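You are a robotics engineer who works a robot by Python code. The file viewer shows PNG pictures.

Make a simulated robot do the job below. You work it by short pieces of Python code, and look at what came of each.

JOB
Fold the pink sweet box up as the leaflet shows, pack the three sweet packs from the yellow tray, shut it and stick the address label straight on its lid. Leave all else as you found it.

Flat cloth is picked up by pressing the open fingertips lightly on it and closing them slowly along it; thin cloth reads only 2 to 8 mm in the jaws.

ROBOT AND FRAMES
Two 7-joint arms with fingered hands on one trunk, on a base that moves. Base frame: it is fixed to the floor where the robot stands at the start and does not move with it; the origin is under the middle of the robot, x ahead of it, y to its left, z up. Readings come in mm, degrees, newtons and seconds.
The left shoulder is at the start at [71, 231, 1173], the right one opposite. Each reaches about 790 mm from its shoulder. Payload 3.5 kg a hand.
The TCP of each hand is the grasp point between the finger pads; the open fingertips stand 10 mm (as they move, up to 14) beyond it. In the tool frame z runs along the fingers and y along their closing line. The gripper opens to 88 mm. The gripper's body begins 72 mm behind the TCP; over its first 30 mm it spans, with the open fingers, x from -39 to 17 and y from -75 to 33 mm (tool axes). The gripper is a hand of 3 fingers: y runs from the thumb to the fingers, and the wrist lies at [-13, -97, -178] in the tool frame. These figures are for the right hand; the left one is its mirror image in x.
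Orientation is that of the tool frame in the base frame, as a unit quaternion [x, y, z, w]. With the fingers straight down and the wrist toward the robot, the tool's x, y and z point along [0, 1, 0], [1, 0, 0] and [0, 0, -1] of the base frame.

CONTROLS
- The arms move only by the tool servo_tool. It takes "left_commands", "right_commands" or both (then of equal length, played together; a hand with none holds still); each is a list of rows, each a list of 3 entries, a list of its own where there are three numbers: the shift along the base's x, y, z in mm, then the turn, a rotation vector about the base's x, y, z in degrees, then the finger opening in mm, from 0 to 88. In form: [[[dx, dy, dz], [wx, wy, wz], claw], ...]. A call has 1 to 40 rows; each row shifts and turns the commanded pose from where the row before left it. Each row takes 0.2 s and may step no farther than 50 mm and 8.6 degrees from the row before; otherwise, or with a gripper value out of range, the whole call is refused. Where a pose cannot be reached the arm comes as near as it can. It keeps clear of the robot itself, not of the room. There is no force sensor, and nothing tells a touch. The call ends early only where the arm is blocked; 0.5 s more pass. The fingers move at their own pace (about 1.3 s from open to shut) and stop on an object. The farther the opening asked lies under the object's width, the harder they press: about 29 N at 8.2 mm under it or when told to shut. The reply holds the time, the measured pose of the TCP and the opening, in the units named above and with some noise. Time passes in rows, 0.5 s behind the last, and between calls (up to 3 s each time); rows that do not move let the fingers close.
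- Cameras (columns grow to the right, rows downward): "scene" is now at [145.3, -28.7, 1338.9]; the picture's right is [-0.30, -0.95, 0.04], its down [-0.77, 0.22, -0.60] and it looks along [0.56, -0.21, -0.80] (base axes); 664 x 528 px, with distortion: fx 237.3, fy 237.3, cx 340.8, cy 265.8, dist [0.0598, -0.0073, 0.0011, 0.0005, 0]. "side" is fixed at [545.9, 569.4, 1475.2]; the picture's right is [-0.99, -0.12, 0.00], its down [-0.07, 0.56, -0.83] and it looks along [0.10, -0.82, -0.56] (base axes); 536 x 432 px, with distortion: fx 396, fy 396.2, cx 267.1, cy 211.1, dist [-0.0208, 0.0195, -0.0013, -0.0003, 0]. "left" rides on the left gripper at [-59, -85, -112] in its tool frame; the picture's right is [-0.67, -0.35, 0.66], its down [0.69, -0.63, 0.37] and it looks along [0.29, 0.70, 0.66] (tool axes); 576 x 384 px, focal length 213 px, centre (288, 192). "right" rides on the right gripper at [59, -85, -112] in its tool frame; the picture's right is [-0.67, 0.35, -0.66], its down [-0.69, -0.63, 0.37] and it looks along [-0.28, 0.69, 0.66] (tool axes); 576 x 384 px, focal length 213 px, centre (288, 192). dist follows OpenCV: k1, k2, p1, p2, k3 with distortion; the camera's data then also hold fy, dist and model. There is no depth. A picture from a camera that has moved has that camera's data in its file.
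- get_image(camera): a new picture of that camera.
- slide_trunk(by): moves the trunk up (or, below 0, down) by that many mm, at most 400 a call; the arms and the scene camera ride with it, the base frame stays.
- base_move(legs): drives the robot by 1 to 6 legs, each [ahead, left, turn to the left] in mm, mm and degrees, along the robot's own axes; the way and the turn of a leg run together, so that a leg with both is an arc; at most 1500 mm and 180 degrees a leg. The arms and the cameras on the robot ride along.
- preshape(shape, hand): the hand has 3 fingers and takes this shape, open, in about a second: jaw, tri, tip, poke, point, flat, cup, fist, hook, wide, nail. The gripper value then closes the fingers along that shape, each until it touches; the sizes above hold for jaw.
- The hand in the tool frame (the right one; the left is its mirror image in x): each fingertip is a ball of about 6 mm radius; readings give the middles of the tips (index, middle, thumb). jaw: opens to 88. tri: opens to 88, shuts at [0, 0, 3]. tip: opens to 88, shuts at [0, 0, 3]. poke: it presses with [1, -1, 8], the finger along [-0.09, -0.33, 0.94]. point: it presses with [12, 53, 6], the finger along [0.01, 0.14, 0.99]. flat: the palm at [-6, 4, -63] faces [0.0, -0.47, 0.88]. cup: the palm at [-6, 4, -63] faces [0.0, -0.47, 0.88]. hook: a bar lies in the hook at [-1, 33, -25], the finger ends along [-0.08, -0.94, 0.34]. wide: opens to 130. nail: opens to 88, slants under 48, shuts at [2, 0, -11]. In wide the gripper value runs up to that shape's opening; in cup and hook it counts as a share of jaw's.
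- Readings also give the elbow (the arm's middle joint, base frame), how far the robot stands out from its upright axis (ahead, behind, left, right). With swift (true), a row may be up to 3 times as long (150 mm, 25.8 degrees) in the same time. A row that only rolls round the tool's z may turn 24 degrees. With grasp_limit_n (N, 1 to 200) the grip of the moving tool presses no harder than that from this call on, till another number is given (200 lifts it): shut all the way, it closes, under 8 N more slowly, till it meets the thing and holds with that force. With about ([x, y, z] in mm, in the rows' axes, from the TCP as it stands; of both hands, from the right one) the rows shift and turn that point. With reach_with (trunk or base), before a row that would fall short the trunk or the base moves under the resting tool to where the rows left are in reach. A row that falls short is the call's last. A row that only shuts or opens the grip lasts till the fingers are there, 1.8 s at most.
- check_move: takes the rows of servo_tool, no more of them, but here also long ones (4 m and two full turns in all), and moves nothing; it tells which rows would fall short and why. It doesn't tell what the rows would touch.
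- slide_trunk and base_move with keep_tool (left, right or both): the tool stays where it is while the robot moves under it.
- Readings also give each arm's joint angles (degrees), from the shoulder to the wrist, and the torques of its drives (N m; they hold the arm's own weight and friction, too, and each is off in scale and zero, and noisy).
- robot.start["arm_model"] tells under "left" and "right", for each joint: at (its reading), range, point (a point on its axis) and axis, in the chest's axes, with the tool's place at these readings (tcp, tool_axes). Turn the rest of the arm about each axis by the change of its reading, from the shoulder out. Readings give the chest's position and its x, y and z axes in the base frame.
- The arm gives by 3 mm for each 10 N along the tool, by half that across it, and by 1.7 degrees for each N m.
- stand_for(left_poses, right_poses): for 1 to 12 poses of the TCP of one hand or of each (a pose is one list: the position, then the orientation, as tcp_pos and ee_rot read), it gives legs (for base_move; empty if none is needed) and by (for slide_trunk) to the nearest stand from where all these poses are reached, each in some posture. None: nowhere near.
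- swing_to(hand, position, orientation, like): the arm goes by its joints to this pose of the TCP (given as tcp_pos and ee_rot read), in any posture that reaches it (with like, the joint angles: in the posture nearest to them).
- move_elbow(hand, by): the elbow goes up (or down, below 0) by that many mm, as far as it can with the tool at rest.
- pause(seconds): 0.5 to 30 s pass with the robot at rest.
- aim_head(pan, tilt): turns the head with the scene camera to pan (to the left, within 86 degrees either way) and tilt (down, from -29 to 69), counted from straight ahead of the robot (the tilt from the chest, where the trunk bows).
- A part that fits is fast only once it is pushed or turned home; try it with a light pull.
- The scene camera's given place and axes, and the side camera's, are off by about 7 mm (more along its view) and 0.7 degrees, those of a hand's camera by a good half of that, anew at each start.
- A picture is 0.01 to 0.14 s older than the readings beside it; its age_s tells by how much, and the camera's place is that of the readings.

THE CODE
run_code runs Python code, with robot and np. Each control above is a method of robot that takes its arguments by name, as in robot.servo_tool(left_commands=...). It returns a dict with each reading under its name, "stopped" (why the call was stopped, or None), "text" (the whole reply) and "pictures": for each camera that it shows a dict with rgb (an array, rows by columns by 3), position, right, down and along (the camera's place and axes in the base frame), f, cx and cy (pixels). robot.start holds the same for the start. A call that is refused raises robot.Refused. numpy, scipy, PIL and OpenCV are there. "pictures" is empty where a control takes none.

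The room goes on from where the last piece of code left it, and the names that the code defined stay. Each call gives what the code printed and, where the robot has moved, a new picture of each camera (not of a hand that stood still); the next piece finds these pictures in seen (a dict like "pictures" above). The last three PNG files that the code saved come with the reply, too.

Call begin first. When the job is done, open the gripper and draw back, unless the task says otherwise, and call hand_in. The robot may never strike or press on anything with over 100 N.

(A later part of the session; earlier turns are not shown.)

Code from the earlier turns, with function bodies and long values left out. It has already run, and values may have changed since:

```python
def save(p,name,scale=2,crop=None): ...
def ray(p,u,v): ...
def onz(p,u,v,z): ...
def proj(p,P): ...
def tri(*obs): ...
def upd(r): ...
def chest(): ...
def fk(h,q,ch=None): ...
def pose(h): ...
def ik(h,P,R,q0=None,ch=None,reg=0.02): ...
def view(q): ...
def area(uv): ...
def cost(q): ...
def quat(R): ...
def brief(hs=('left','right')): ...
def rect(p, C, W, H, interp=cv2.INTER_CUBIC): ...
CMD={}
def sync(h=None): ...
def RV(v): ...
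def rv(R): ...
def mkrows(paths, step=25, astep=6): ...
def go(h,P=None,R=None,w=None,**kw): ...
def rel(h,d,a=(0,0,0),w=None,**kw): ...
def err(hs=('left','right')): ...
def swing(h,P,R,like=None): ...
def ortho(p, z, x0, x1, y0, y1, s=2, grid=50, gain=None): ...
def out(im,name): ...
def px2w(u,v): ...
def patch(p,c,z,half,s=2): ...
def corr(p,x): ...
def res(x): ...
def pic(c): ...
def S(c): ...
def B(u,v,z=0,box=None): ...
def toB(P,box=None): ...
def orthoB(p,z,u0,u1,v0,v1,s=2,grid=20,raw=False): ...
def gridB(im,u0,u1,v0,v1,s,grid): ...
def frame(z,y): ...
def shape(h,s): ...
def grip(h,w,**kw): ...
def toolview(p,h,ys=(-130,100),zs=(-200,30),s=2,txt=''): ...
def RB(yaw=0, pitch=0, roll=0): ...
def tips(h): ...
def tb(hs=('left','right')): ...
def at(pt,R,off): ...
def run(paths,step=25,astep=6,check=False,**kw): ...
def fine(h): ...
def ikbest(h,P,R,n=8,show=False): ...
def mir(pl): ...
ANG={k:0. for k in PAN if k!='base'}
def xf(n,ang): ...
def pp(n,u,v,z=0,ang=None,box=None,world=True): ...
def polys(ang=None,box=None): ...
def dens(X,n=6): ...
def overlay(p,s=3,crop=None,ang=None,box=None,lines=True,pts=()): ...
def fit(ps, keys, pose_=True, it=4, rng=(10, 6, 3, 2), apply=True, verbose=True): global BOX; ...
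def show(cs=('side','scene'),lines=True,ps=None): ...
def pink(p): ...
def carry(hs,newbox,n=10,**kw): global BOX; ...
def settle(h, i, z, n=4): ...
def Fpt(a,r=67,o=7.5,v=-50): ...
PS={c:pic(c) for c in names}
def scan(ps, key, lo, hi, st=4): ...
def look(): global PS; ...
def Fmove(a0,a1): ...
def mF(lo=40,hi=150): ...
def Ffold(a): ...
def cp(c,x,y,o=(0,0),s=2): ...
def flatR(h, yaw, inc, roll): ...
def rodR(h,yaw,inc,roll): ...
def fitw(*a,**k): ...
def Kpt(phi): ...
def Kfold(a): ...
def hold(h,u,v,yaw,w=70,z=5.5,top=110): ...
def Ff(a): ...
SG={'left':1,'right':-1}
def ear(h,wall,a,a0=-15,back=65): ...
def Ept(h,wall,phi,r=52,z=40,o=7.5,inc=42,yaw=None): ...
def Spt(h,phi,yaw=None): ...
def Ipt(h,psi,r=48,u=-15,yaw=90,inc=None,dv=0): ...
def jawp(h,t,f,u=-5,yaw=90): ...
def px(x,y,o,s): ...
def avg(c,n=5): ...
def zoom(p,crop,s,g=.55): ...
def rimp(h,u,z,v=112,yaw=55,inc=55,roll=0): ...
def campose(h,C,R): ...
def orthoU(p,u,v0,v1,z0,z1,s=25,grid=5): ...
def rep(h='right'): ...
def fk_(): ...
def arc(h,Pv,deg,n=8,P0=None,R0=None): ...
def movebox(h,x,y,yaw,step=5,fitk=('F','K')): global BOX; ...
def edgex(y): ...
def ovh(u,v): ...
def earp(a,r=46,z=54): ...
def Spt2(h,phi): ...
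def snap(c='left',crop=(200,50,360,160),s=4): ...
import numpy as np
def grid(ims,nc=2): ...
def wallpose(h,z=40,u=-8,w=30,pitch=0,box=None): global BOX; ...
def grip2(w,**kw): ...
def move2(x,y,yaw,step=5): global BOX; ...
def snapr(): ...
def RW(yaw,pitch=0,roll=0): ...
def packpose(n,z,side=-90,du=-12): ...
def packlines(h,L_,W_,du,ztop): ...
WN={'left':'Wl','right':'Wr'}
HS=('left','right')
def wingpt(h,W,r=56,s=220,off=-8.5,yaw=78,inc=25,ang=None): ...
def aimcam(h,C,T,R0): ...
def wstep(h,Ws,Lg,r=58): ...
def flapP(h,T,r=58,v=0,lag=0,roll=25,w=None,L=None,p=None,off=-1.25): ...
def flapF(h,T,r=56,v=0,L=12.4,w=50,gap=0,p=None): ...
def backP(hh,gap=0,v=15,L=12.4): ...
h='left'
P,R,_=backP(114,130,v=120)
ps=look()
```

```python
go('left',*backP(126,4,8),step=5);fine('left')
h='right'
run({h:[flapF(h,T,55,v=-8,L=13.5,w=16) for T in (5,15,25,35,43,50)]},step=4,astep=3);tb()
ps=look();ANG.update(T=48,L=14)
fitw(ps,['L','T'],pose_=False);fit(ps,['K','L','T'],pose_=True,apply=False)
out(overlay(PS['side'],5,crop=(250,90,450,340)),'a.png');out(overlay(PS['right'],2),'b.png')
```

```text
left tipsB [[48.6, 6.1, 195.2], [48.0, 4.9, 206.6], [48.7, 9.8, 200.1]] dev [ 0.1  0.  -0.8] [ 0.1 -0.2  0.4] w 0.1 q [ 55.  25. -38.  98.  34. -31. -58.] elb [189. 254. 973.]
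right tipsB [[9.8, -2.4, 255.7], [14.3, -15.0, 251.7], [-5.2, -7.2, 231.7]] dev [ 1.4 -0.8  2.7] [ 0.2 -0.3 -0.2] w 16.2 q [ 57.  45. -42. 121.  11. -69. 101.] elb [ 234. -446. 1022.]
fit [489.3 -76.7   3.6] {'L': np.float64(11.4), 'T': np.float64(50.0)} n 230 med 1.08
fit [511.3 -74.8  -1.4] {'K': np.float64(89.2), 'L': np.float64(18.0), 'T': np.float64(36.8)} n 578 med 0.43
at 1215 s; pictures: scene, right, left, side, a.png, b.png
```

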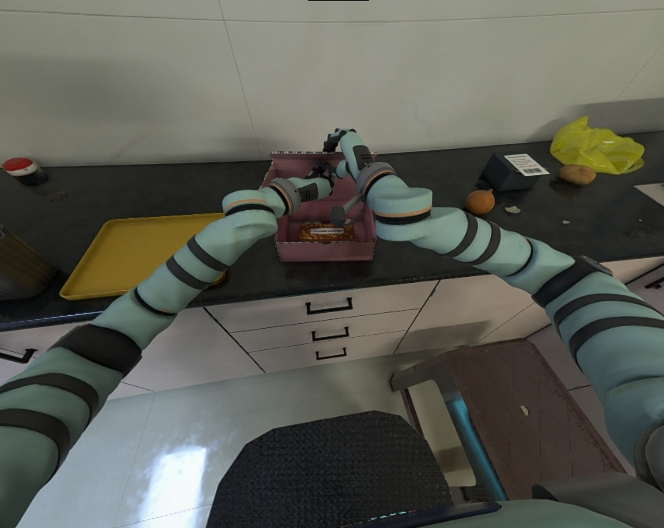

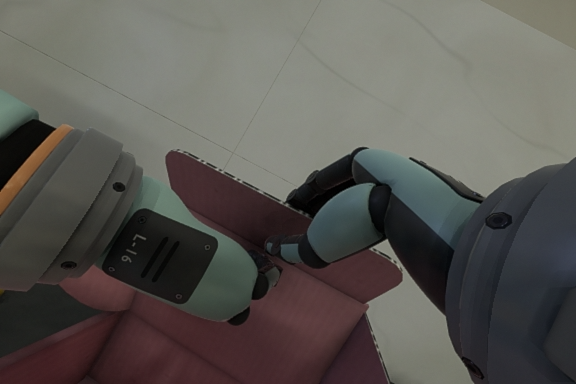

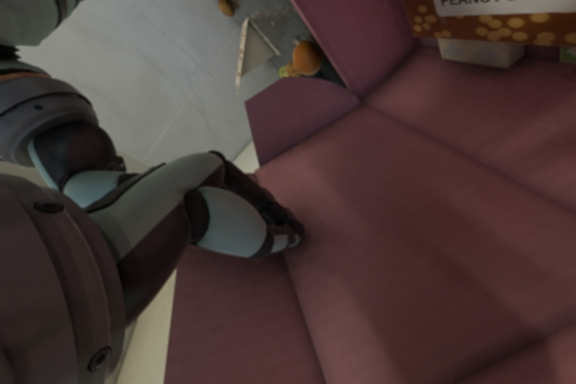

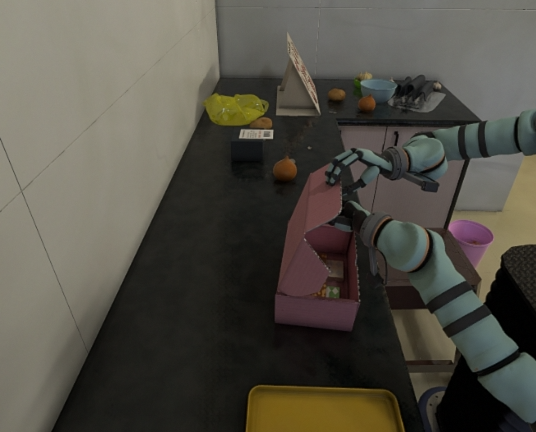

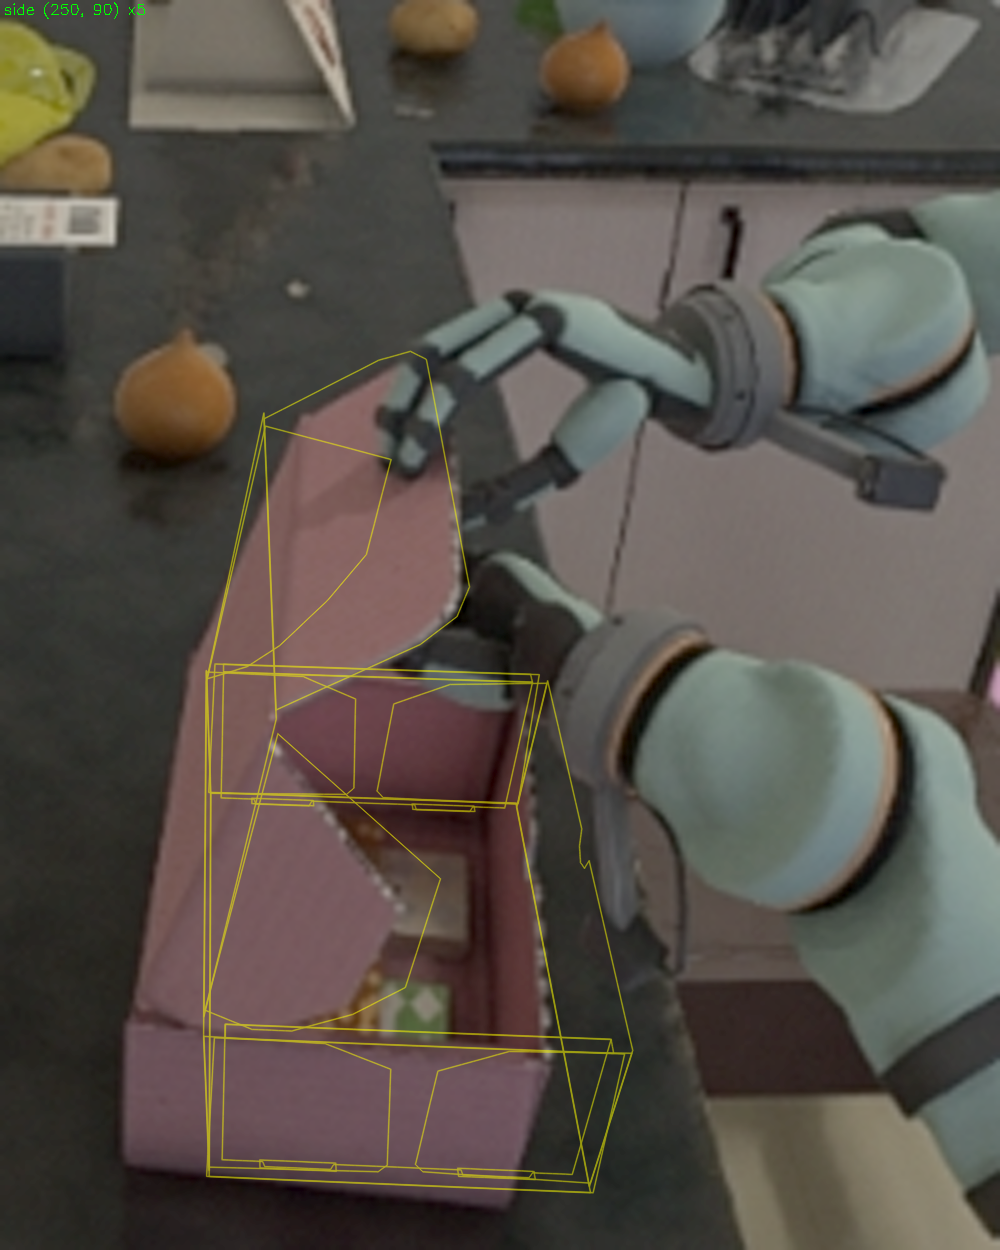

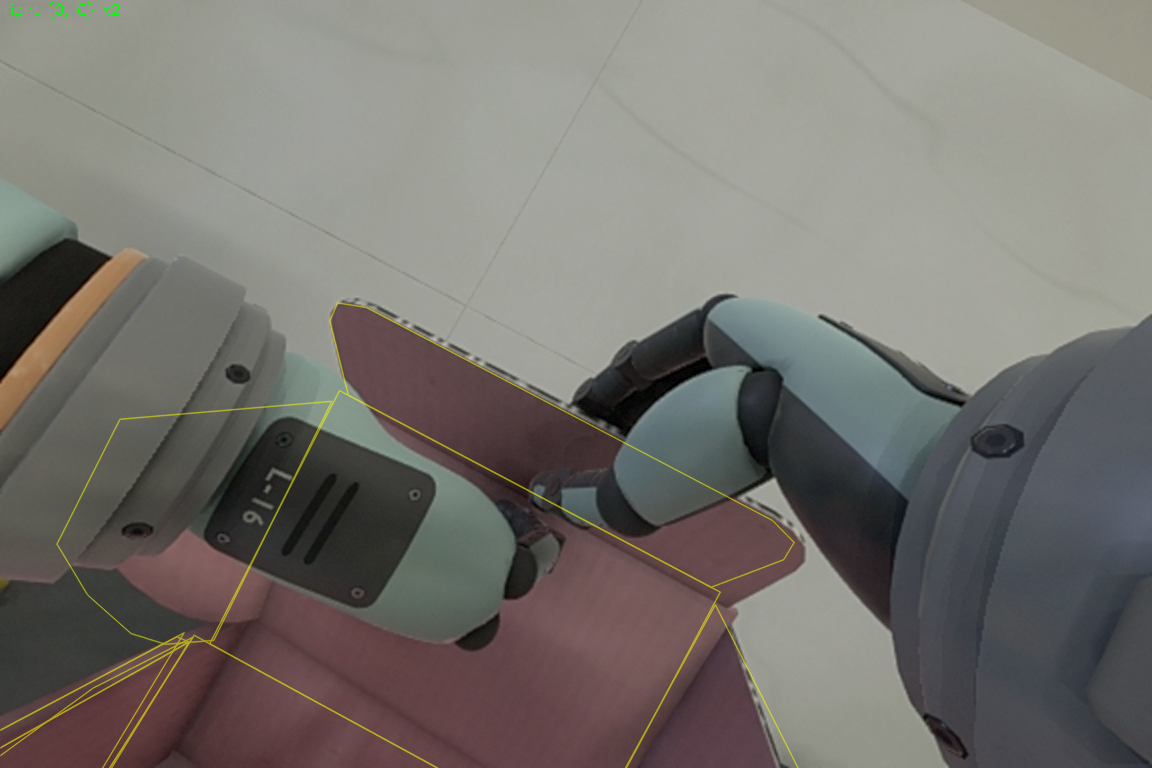

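```python
BOX=[511,-75,-1.4];ANG.update(K=89,L=18,T=37)
fitw(ps,['K','L','T'],pose_=True);fitw(ps,['K','L','T'],pose_=True)
h='right'
grip(h,0,grasp_limit_n=12);upd(robot.pause(seconds=0.8));tb([h])
h='left'
P,R,_=CMD[h]
run({h:[(P+B(-25,5,-14)-B(0,0,0),None,None),(P+B(-90,40,-30)-B(0,0,0),None,None),(P+B(-130,150,-30)-B(0,0,0),None,None),(B(-70,230,150),RB(-60,20),None)]},step=12)
ps=look();fitw(ps,['K','L','T'],pose_=True);tb()
out(overlay(PS['side'],5,crop=(230,90,430,340)),'a.png');out(overlay(PS['left'],2),'b.png')
```

```text
fit [511.3 -74.8  -1.4] {'K': np.float64(89.2), 'L': np.float64(17.9), 'T': np.float64(36.8)} n 576 med 0.43
fit [511.3 -74.9  -1.4] {'K': np.float64(89.2), 'L': np.float64(17.9), 'T': np.float64(36.8)} n 574 med 0.42
right tipsB [[-12.2, -4.2, 253.9], [-7.6, -16.3, 251.7], [-20.9, -9.5, 245.7]] dev [ 1.5 -0.9  2.4] [ 0.3 -0.3 -0.3] w 8.4 q [ 57.  45. -42. 121.  11. -68. 101.] elb [ 234. -446. 1022.]
fit [510.9 -74.1  -1.5] {'K': np.float64(88.8), 'L': np.float64(20.0), 'T': np.float64(33.7)} n 807 med 0.5
left tipsB [[-72.8, 227.0, 147.2], [-57.1, 229.4, 146.3], [-65.7, 229.7, 147.6]] dev [ 1.7  0.8 -1.3] [ 0.5  0.1 -0.2] w 0.1 q [ 58.  66. -39.  94. 129. -61. -24.] elb [ 126.  416. 1097.]
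right tipsB [[-14.4, -4.9, 254.5], [-9.3, -17.0, 252.4], [-22.5, -10.2, 246.4]] dev [-0.6 -0.8  3.1] [ 0.3 -0.3 -0.3] w 8.8 q [ 57.  45. -42. 122.  11. -69. 101.] elb [ 234. -446. 1022.]
at 1226 s; pictures: scene, right, left, side, a.png, b.png
```

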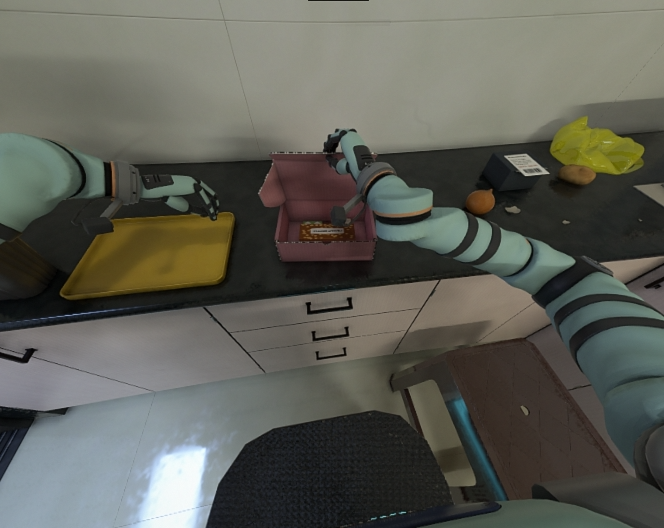

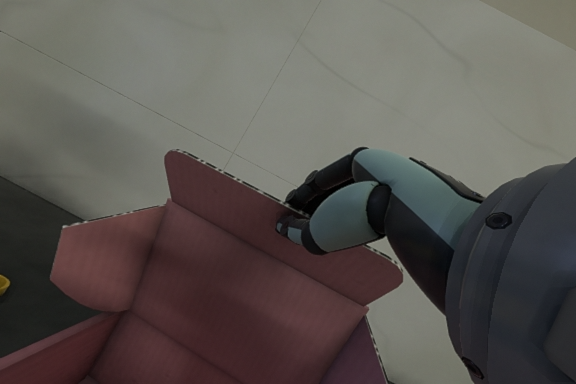

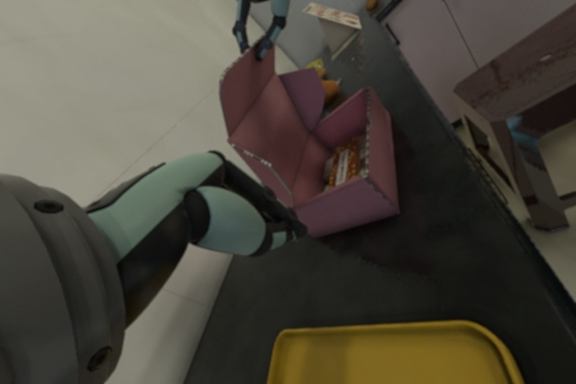

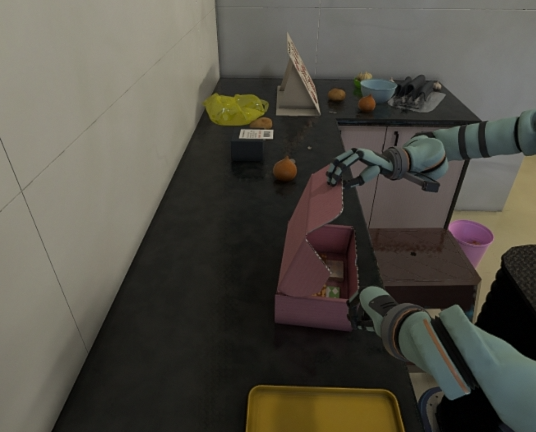

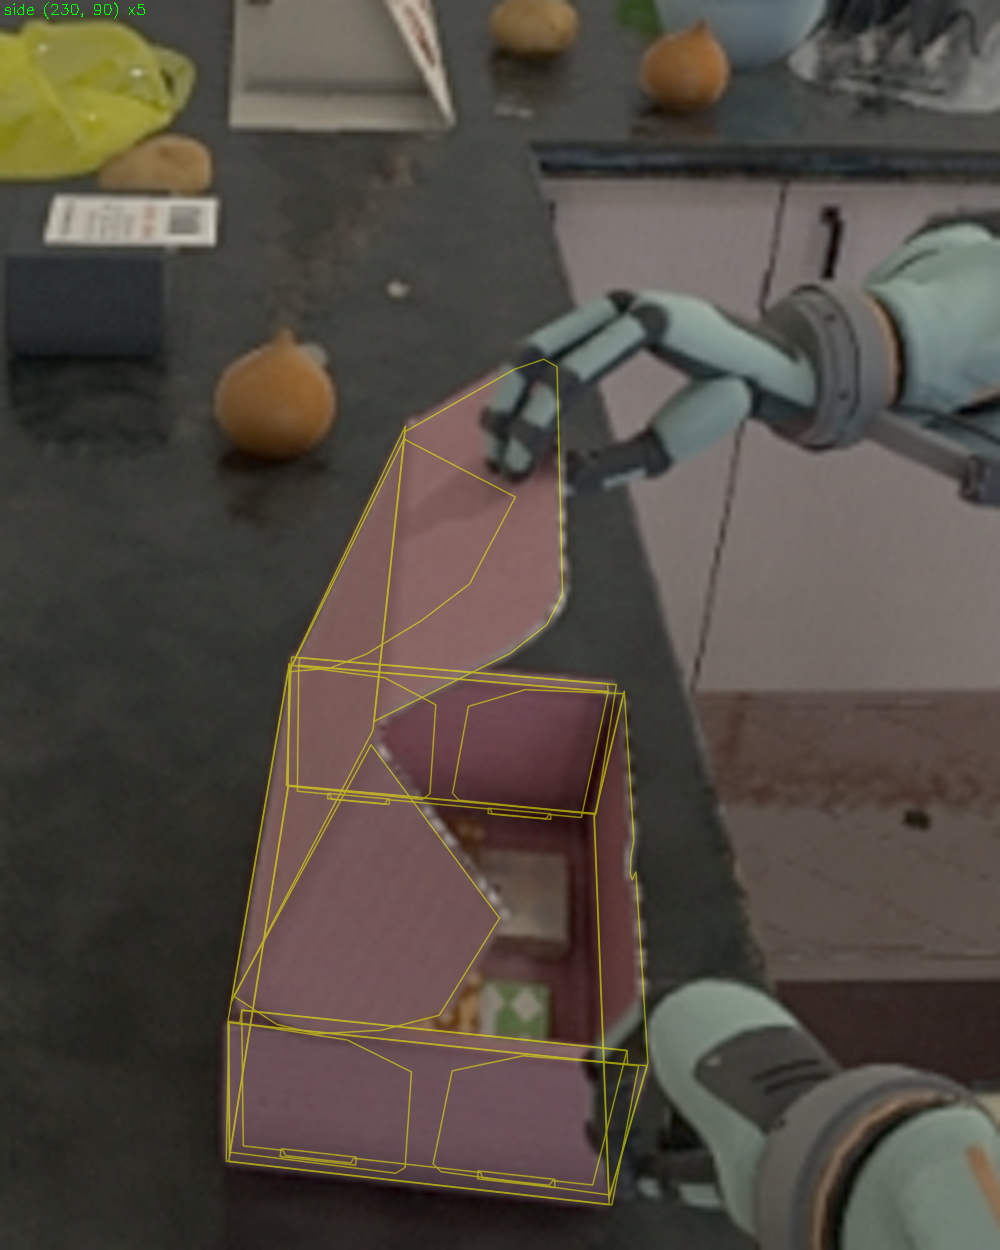

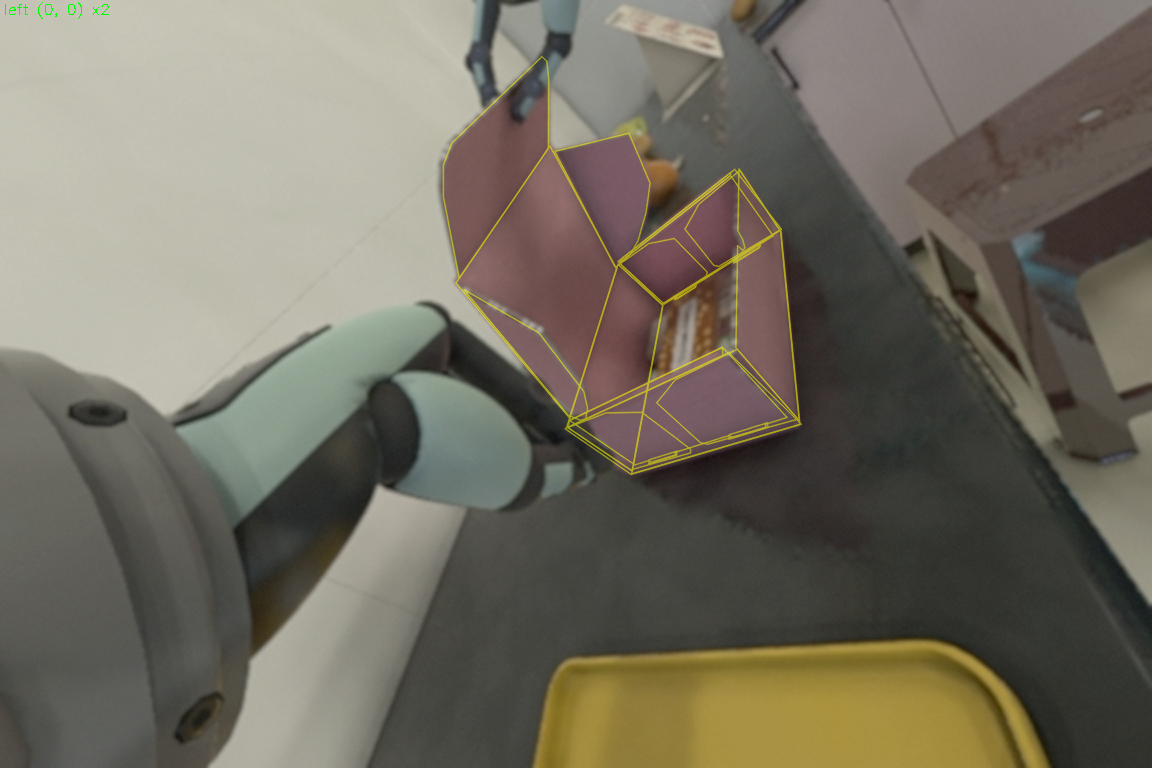

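```python
h='right'
def toPanel(n,P):
    R,t=xf(n,ANG);return R.T@(toB(P)-t)
print([toPanel('T',t).round(1) for t in tips(h)])
Pc=CMD[h][0]+CMD[h][1]@[0,0,3];lc=toPanel('T',Pc);print(lc)
R0=CMD[h][1].copy();al0=ANG['K']+ANG['L']+ANG['T']-90
vax=B(0,1,0)-B(0,0,0)
def flapArc(T,L,dr=0):
    al=ANG['K']+L+T-90
    dp=np.interp(al,[al0,90,125],[0,0.75*(90-al0),0.75*(90-al0)+12])
    R=RV(-vax*dp)@R0
    return (pp('T',lc[0]+dr,lc[1],lc[2],ang={'T':T,'L':L})-R@[0,0,3],R,None)
for T,L in ((34,20),(50,18),(70,17),(90,17),(105,17)):
    P,R,_=flapArc(T,L);print(toB(P).round(0),R[:,2].round(2),ik(h,P,R)[0].round(0))
run({h:[flapArc(T,L) for T,L in ((40,19.3),(48,18.4),(56,17.6),(64,17),(72,17))]},step=4,astep=3);tb([h])
ps=look();A0=dict(ANG);b0=list(BOX);ANG.update(T=68,L=18)
fitw(ps,['L','T'],pose_=False);fit(ps,['K','L','T'],pose_=True,apply=False);print([toPanel('T',t).round(1) for t in tips(h)])
out(overlay(PS['side'],5,crop=(230,90,430,340)),'a.png');out(overlay(PS['left'],2),'b.png')
```

```text
[array([355.1,  -4.9,  -8.6]), array([349.7, -17. , -10. ]), array([356.6, -10.2,   2.9])]
[350.5  -9.2   5.8]
[-22. -11. 242.] [ 0.7  0.5 -0.6] [ 56.  45. -43. 121.  11. -67. 101.]
[-23. -11. 230.] [ 0.8  0.5 -0.4] [ 52.  44. -45. 119. -11. -60. 105.]
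[-23. -11. 212.] [ 0.9  0.5 -0.2] [ 51.  45. -55. 113. -42. -58. 125.]
[-18. -11. 192.] [ 0.9  0.5 -0.1] [ 56.  46. -67. 105. -55. -68. 142.]
[-11. -11. 179.] [ 0.9  0.5 -0. ] [ 59.  45. -73.  98. -60. -75. 151.]
right tipsB [[-21.7, -3.9, 225.2], [-15.8, -15.9, 224.5], [-24.7, -9.5, 213.8]] dev [-1.3  0.3  2.7] [ 0.3 -0.7 -0.5] w 9.7 q [ 44.  39. -47. 112. -49. -50. 118.] elb [ 195. -438.  960.]
fit [510.9 -74.1  -1.5] {'L': np.float64(16.8), 'T': np.float64(69.7)} n 789 med 0.72
fit [511.8 -74.1  -1.5] {'K': np.float64(89.5), 'L': np.float64(16.0), 'T': np.float64(69.8)} n 801 med 0.69
[array([353.7,  -3.9,  -7.5]), array([347.8, -15.9,  -7.3]), array([355.8,  -9.5,   4.1])]
at 1229 s; pictures: scene, right, side, a.png, b.png
```

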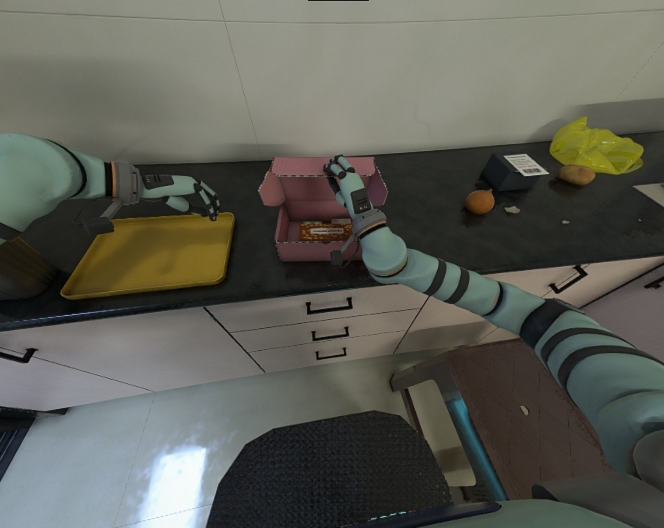

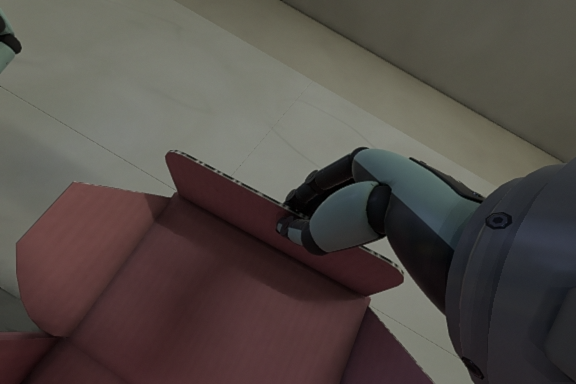

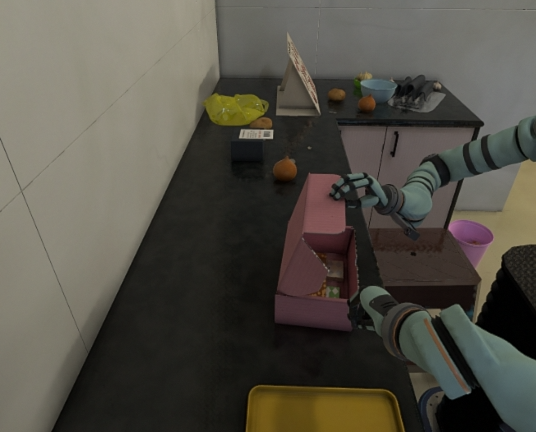

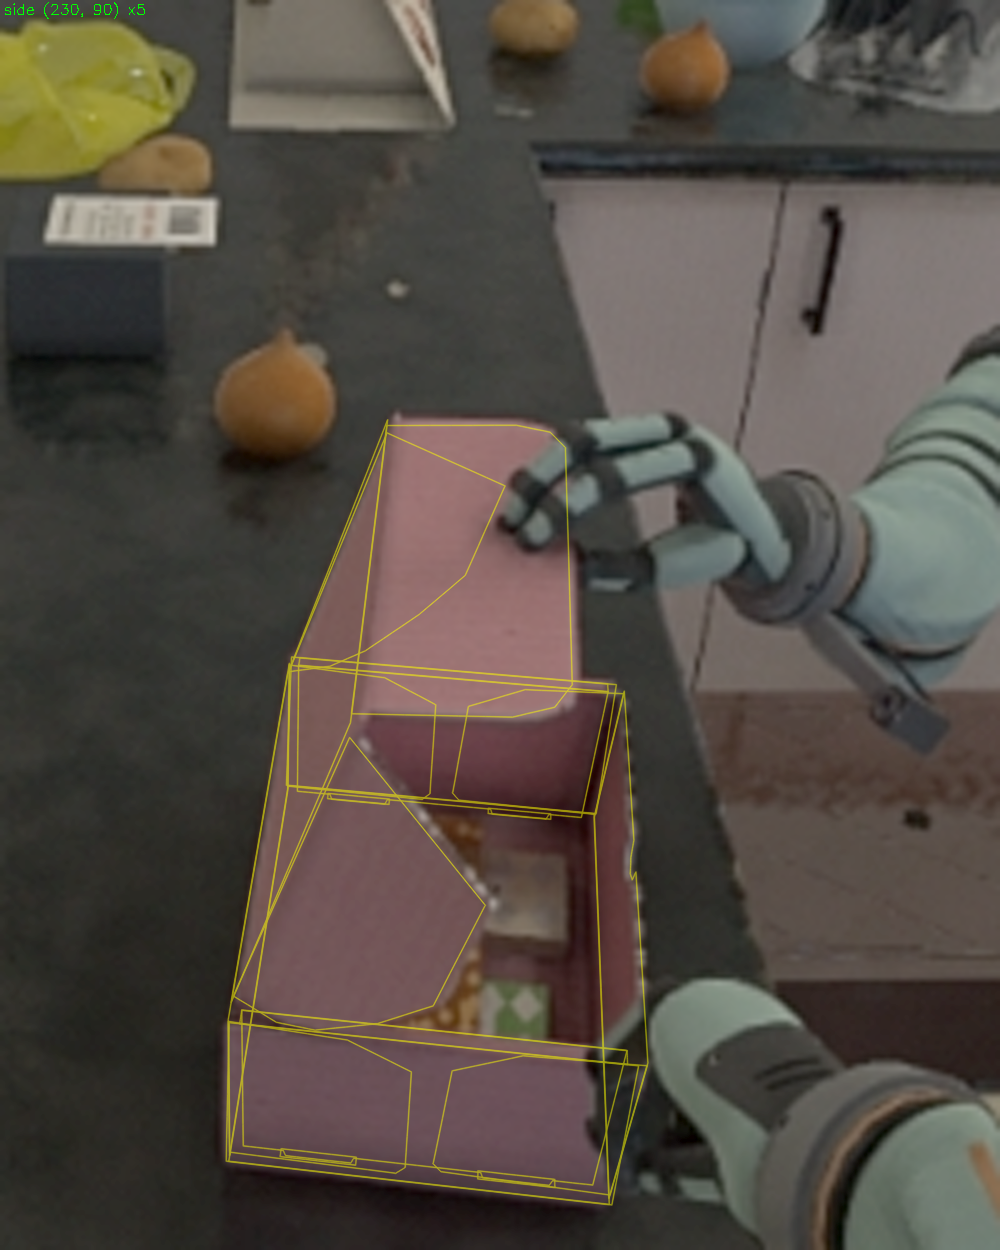

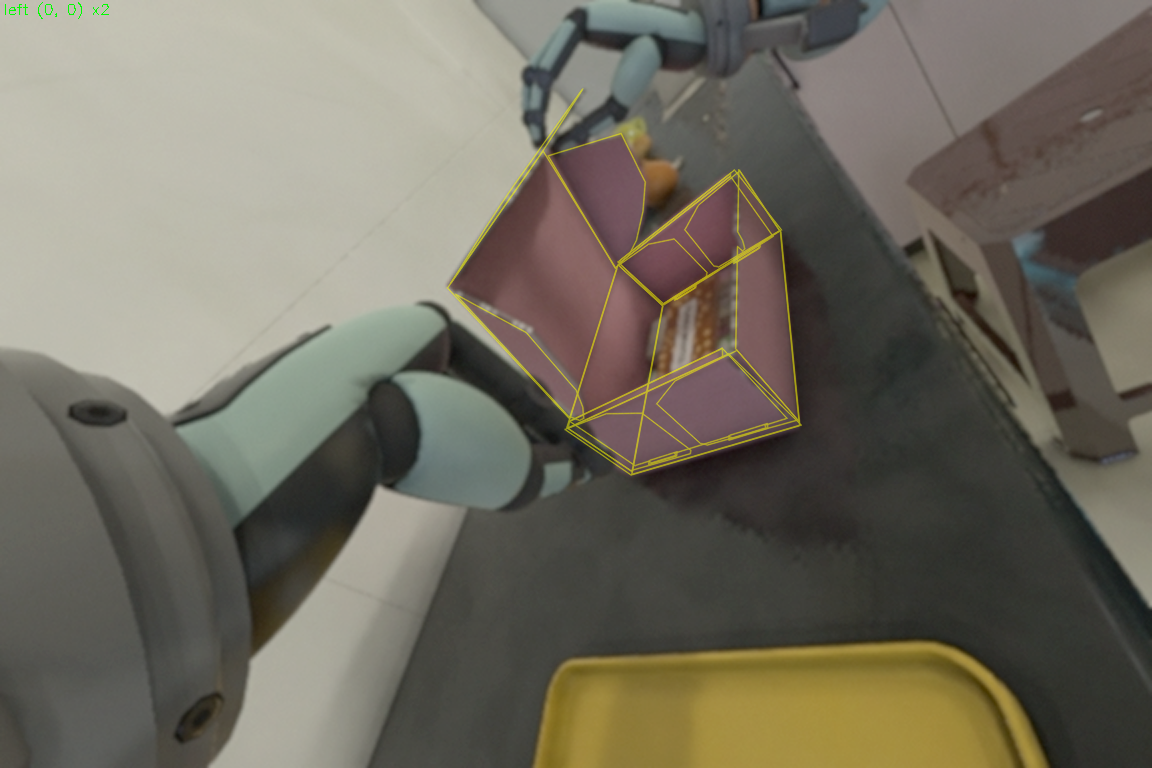

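```python
h='right'
run({h:[flapArc(T,L) for T,L in ((80,16.5),(88,16),(96,15.5),(106,15))]},step=4,astep=3);tb([h])
ps=look();ANG.update(T=103,L=15)
fitw(ps,['L','T'],pose_=False);fit(ps,['K','L','T'],pose_=True,apply=False);print([toPanel('T',t).round(1) for t in tips(h)])
a=overlay(PS['side'],5,crop=(230,120,430,340))
run({h:[flapArc(T,L) for T,L in ((96,14.5),(86,14),(76,13.5),(68,13))]},step=4,astep=3);tb([h])
grip(h,34)
P,R,_=CMD[h]
run({h:[(P-R@[0,0,35],None,None),(P-R@[0,0,70]+B(0,-80,10)-B(0,0,0),None,None)]},step=8)
ps=look();ANG.update(T=68,L=13)
fitw(ps,['K','L','T','Wl','Wr','F'],pose_=True)
out(a,'a.png');out(overlay(PS['side'],5,crop=(230,120,430,340)),'b.png');out(overlay(PS['scene'],5,crop=(240,120,420,280)),'c.png')
```

```text
right tipsB [[-10.2, -5.3, 195.4], [-2.8, -16.1, 199.8], [-9.1, -9.4, 182.5]] dev [-3.5 -0.8  3. ] [ 0.2 -0.7 -0.3] w 8.2 q [ 44.  36. -50.  98. -79. -53. 142.] elb [ 195. -423.  950.]
fit [510.9 -74.1  -1.5] {'L': np.float64(13.1), 'T': np.float64(105.1)} n 797 med 0.74
fit [512.2 -74.   -1.5] {'K': np.float64(90.0), 'L': np.float64(11.7), 'T': np.float64(105.3)} n 825 med 0.71
[array([353.6,  -5.3,  -8.2]), array([345. , -16.1,  -8.9]), array([358.5,  -9.4,   3.7])]
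right tipsB [[-10.6, -3.4, 233.0], [-4.5, -15.3, 233.7], [-15.8, -8.2, 223.2]] dev [-1.3  1.1  2. ] [-0.1 -0.4  0.2] w 8.2 q [ 47.  40. -44. 114. -33. -50. 108.] elb [ 204. -436.  970.]
fit [511.5 -73.6  -2.1] {'K': np.float64(89.7), 'L': np.float64(7.6), 'T': np.float64(69.2), 'Wl': np.float64(58.5), 'Wr': np.float64(65.3), 'F': np.float64(86.1)} n 958 med 0.52
at 1243 s; pictures: scene, right, side, a.png, b.png, c.png
```

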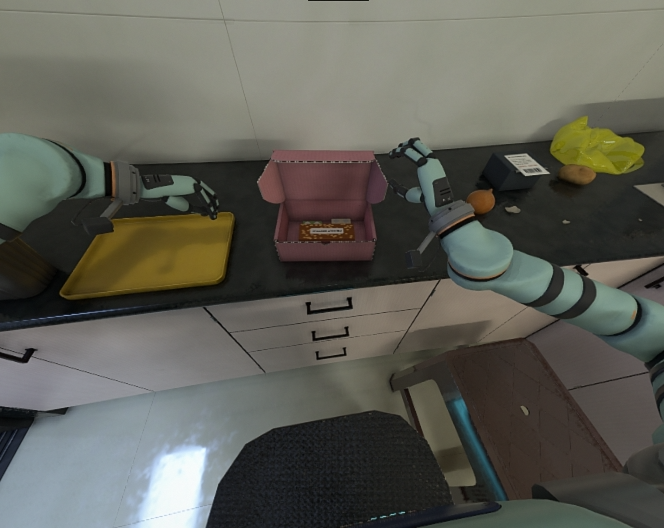

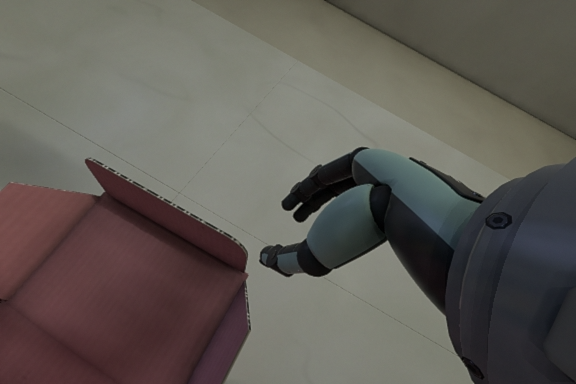

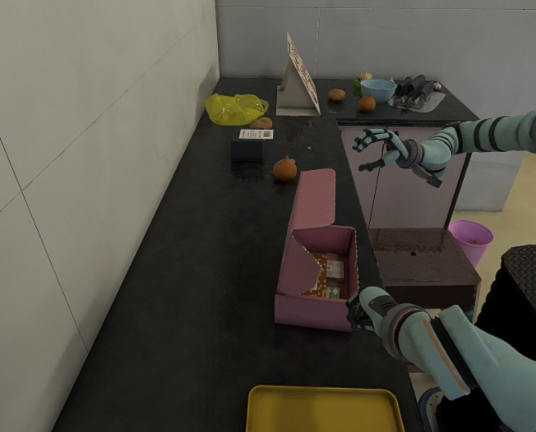

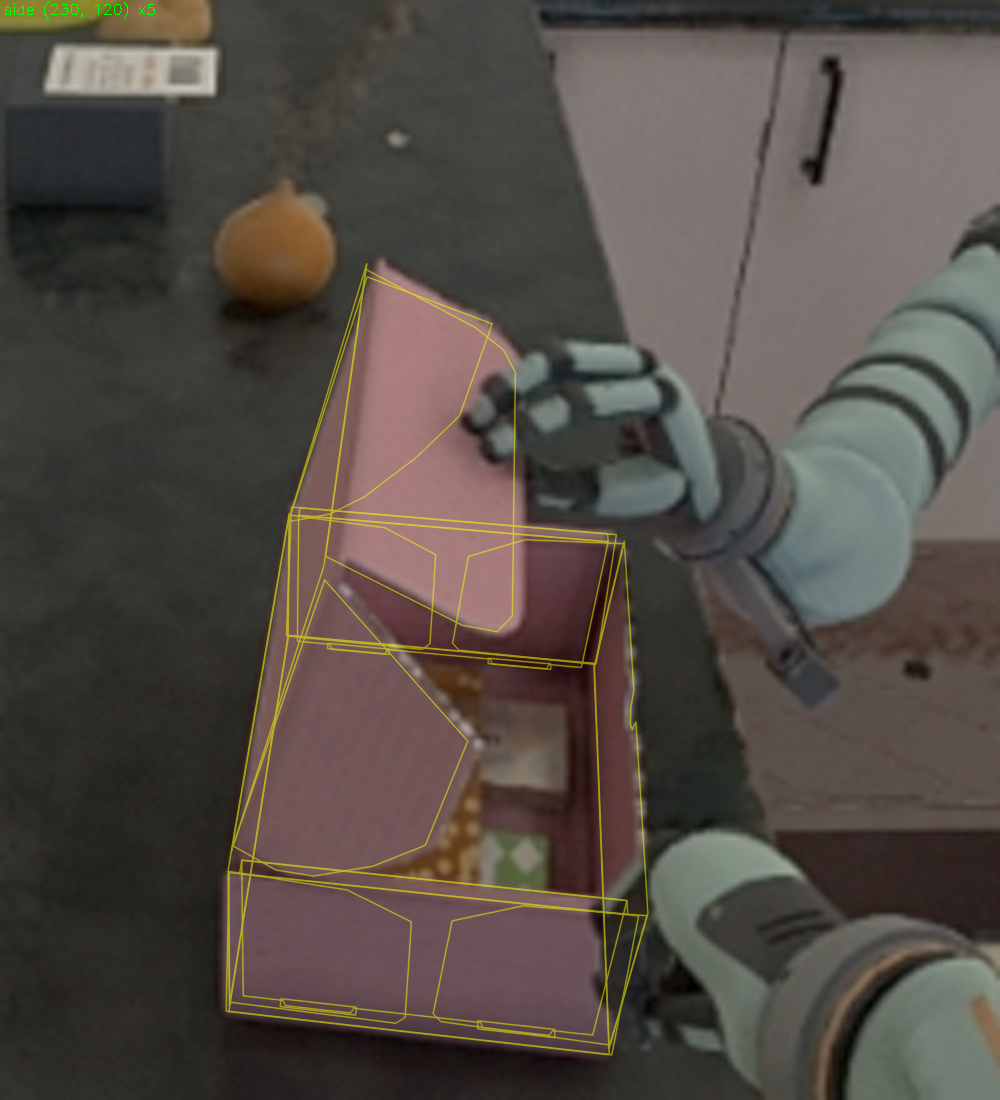

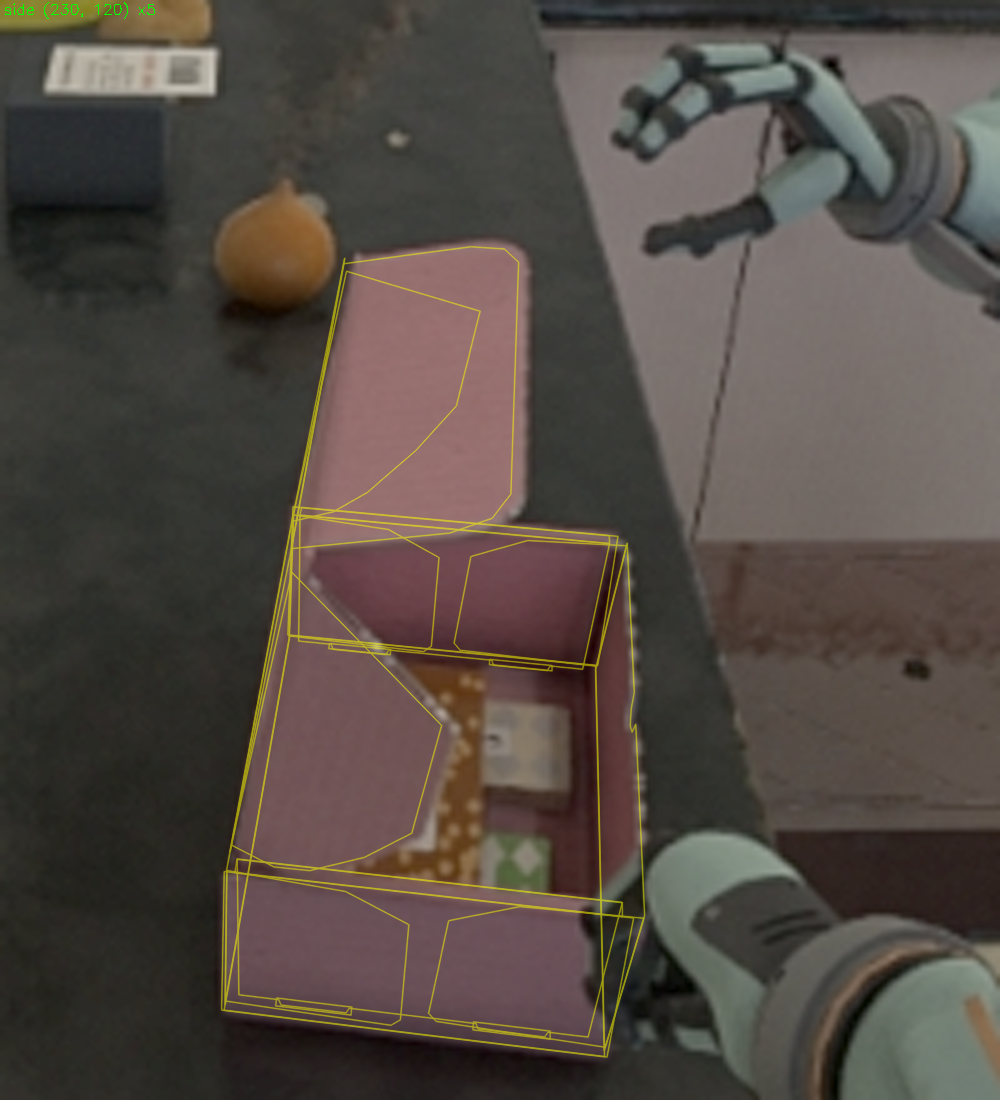

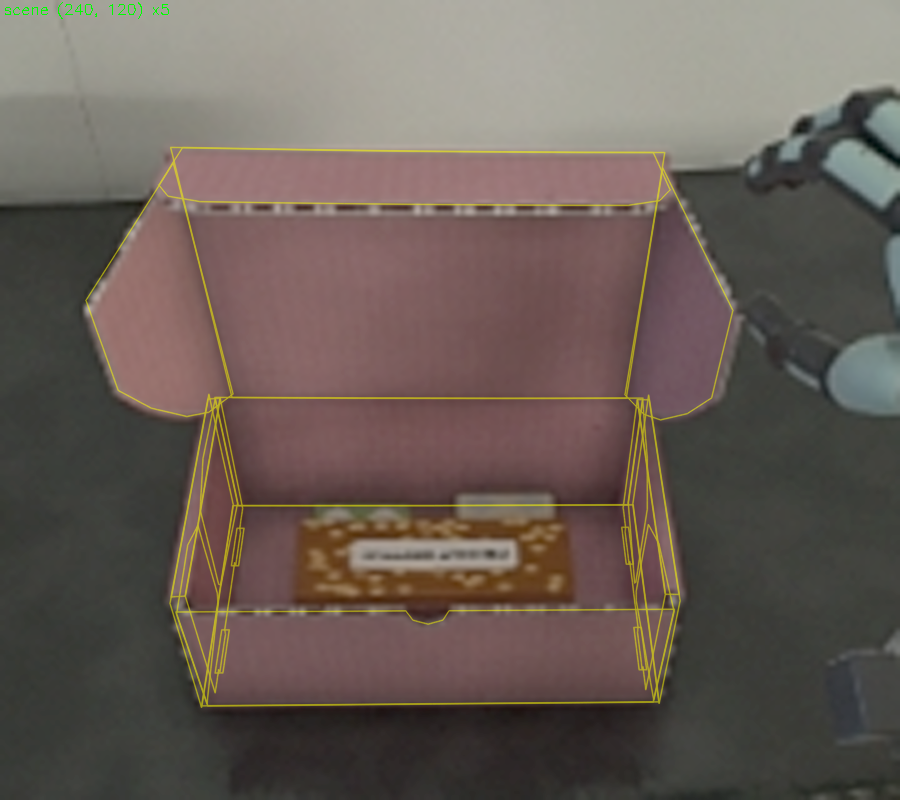

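```python
ANG['L']=8.5
def wingPinch(h,W,L,r=50,s=249,w=None,yaw=98,back=0,dv=0):
    sg=SG[h];R=RB(-sg*yaw,0,sg*90)
    P=pp(WN[h],s,sg*(105+r),-1.25,ang={WN[h]:W,'L':L})+(B(-back,sg*dv,0)-B(0,0,0))
    return (P-R@[0,0,3],R,w)
for h in HS:
    q=None
    for W,L,bk in ((62,8.5,70),(62,8.5,0),(94,8.5,0),(94,25,0),(94,42,0),(94,42,60)):
        P,R,_=wingPinch(h,W,L,back=bk);q,e=ik(h,P,R,q0=q);print(h,W,L,toB(P).round(0),q.round(0),round(e,1),np.array(fk(h,q)[2]).round(0)[[3,5]].tolist())
brief()
run({'left':[(B(-75,200,165),RB(-80,10,45),60),wingPinch('left',62,8.5,back=75,w=60)],
     'right':[(B(-85,-150,200),RB(45,45,-25),60),wingPinch('right',62,8.5,back=75,w=60)]},check=True)
```

```text
left 62 8.5 [-56. 129. 167.] [ 36.  46. -30. 115.  63. -20. -86.] 0.0 [[94.0, 370.0, 963.0], [302.0, 184.0, 1031.0]]
left 62 8.5 [ 14. 129. 167.] [  45.   40.  -31.   97.   88.  -20. -112.] 0.0 [[139.0, 339.0, 972.0], [372.0, 181.0, 1031.0]]
left 94 8.5 [  8. 102. 166.] [  44.   35.  -29.   99.   76.  -24. -103.] 0.0 [[140.0, 316.0, 953.0], [365.0, 155.0, 1031.0]]
left 94 25 [-15. 102. 144.] [  39.   34.  -29.  103.   73.  -23. -103.] 0.0 [[118.0, 319.0, 936.0], [342.0, 156.0, 1009.0]]
left 94 42 [-31. 102. 116.] [  35.   35.  -31.  104.   73.  -19. -108.] 0.0 [[99.0, 324.0, 926.0], [326.0, 156.0, 981.0]]
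left 94 42 [-91. 102. 116.] [  24.   33.  -25.  117.   64.  -26. -100.] 0.0 [[45.0, 321.0, 896.0], [266.0, 158.0, 981.0]]
right 62 8.5 [ -56. -129.  167.] [ 54.  79. -67. 128. -38. -35.  42.] 0.0 [[158.0, -559.0, 1118.0], [284.0, -315.0, 1031.0]]
right 62 8.5 [  14. -129.  167.] [ 57.  72. -63. 113. -47. -23.  47.] 0.0 [[183.0, -538.0, 1102.0], [353.0, -318.0, 1031.0]]
right 94 8.5 [   8. -102.  166.] [ 62.  69. -68. 114. -38. -28.  41.] 0.0 [[199.0, -525.0, 1103.0], [349.0, -291.0, 1031.0]]
right 94 25 [ -15. -102.  144.] [ 57.  69. -68. 117. -40. -32.  41.] 0.0 [[191.0, -530.0, 1090.0], [326.0, -290.0, 1009.0]]
right 94 42 [ -31. -102.  116.] [ 53.  68. -69. 118. -45. -34.  43.] 0.0 [[183.0, -531.0, 1071.0], [309.0, -289.0, 981.0]]
right 94 42 [ -91. -102.  116.] [ 49.  71. -71. 129. -40. -43.  38.] 0.0 [[164.0, -545.0, 1072.0], [249.0, -287.0, 981.0]]
left [ 447.7  156.4 1000.7] [0.955, 0.243, 0.043, 0.164] w 0.1 q [58.4, 65.7, -38.8, 93.4, 128.6, -61.0, -23.7] elb [125.3, 412.7, 1096.8]
right [ 436.9 -197.  1103.1] [0.44, 0.668, 0.53, 0.281] w 34.1 q [30.8, 62.3, -30.5, 133.5, -28.4, -47.5, 113.7] elb [128.0, -544.0, 1011.6]
t 1242.7 stopped None chest [-76.1, -73.4, 1145.5] [0.9861, 0.0802, -0.1453] base [-95.6, -76.2, 4.5]
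21 every row is in reach
left fingertips at the last pose, as now bent (base frame): [[459.0, 58.0, 1012.0], [460.0, 53.0, 1026.0], [457.0, 53.0, 1019.0]]
right fingertips at the last pose, as now bent (base frame): [[446.0, -178.0, 1015.0], [446.0, -178.0, 1029.0], [450.0, -224.0, 1020.0]]
at 1245 s; pictures: scene, side
```

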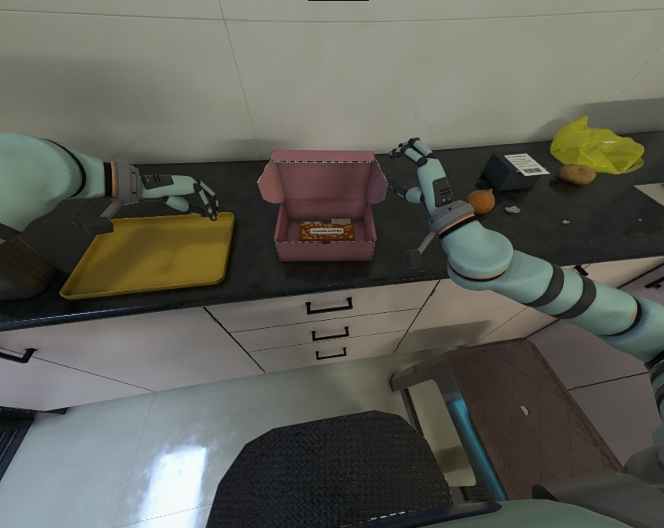

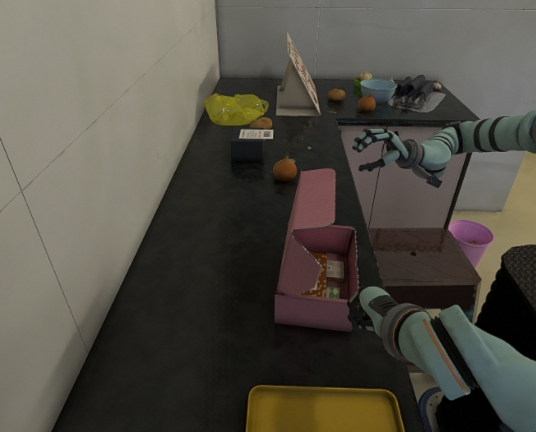

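```python
run({'left':[(B(-80,200,165),RB(-80,10,45),56),wingPinch('left',60,8.5,back=70,w=56,dv=3)],
     'right':[(B(-90,-150,205),RB(45,45,-25),56),wingPinch('right',65,8.5,back=70,w=56,dv=3)]},step=20)
for h in HS: fine(h)
tb();ps=look();fitw(ps,['L','Wl','Wr'],pose_=True)
out(overlay(PS['scene'],4,crop=(190,120,470,300)),'a.png');out(overlay(PS['left'],2),'b.png');out(overlay(PS['right'],2),'c.png')
```

```text
left tipsB [[-53.6, 99.1, 161.7], [-54.9, 99.1, 177.3], [-46.7, 168.3, 166.8]] dev [ 2.5 -0.2  0.5] [ 0.1 -0.2  0.3] w 54.6 q [ 42.  54. -39. 115.  41. -11. -63.] elb [ 103.  390. 1003.]
right tipsB [[-59.9, -96.0, 161.2], [-59.7, -96.2, 175.5], [-49.6, -164.6, 165.5]] dev [-0.7 -0.5 -0.2] [-0.   0.1  0.1] w 55.4 q [ 54.  79. -66. 129. -37. -35.  41.] elb [ 157. -559. 1117.]
fit [511.  -74.2  -2.3] {'L': np.float64(7.4), 'Wl': np.float64(59.9), 'Wr': np.float64(64.8)} n 1088 med 0.5
at 1253 s; pictures: scene, right, left, side, a.png, b.png, c.png
```

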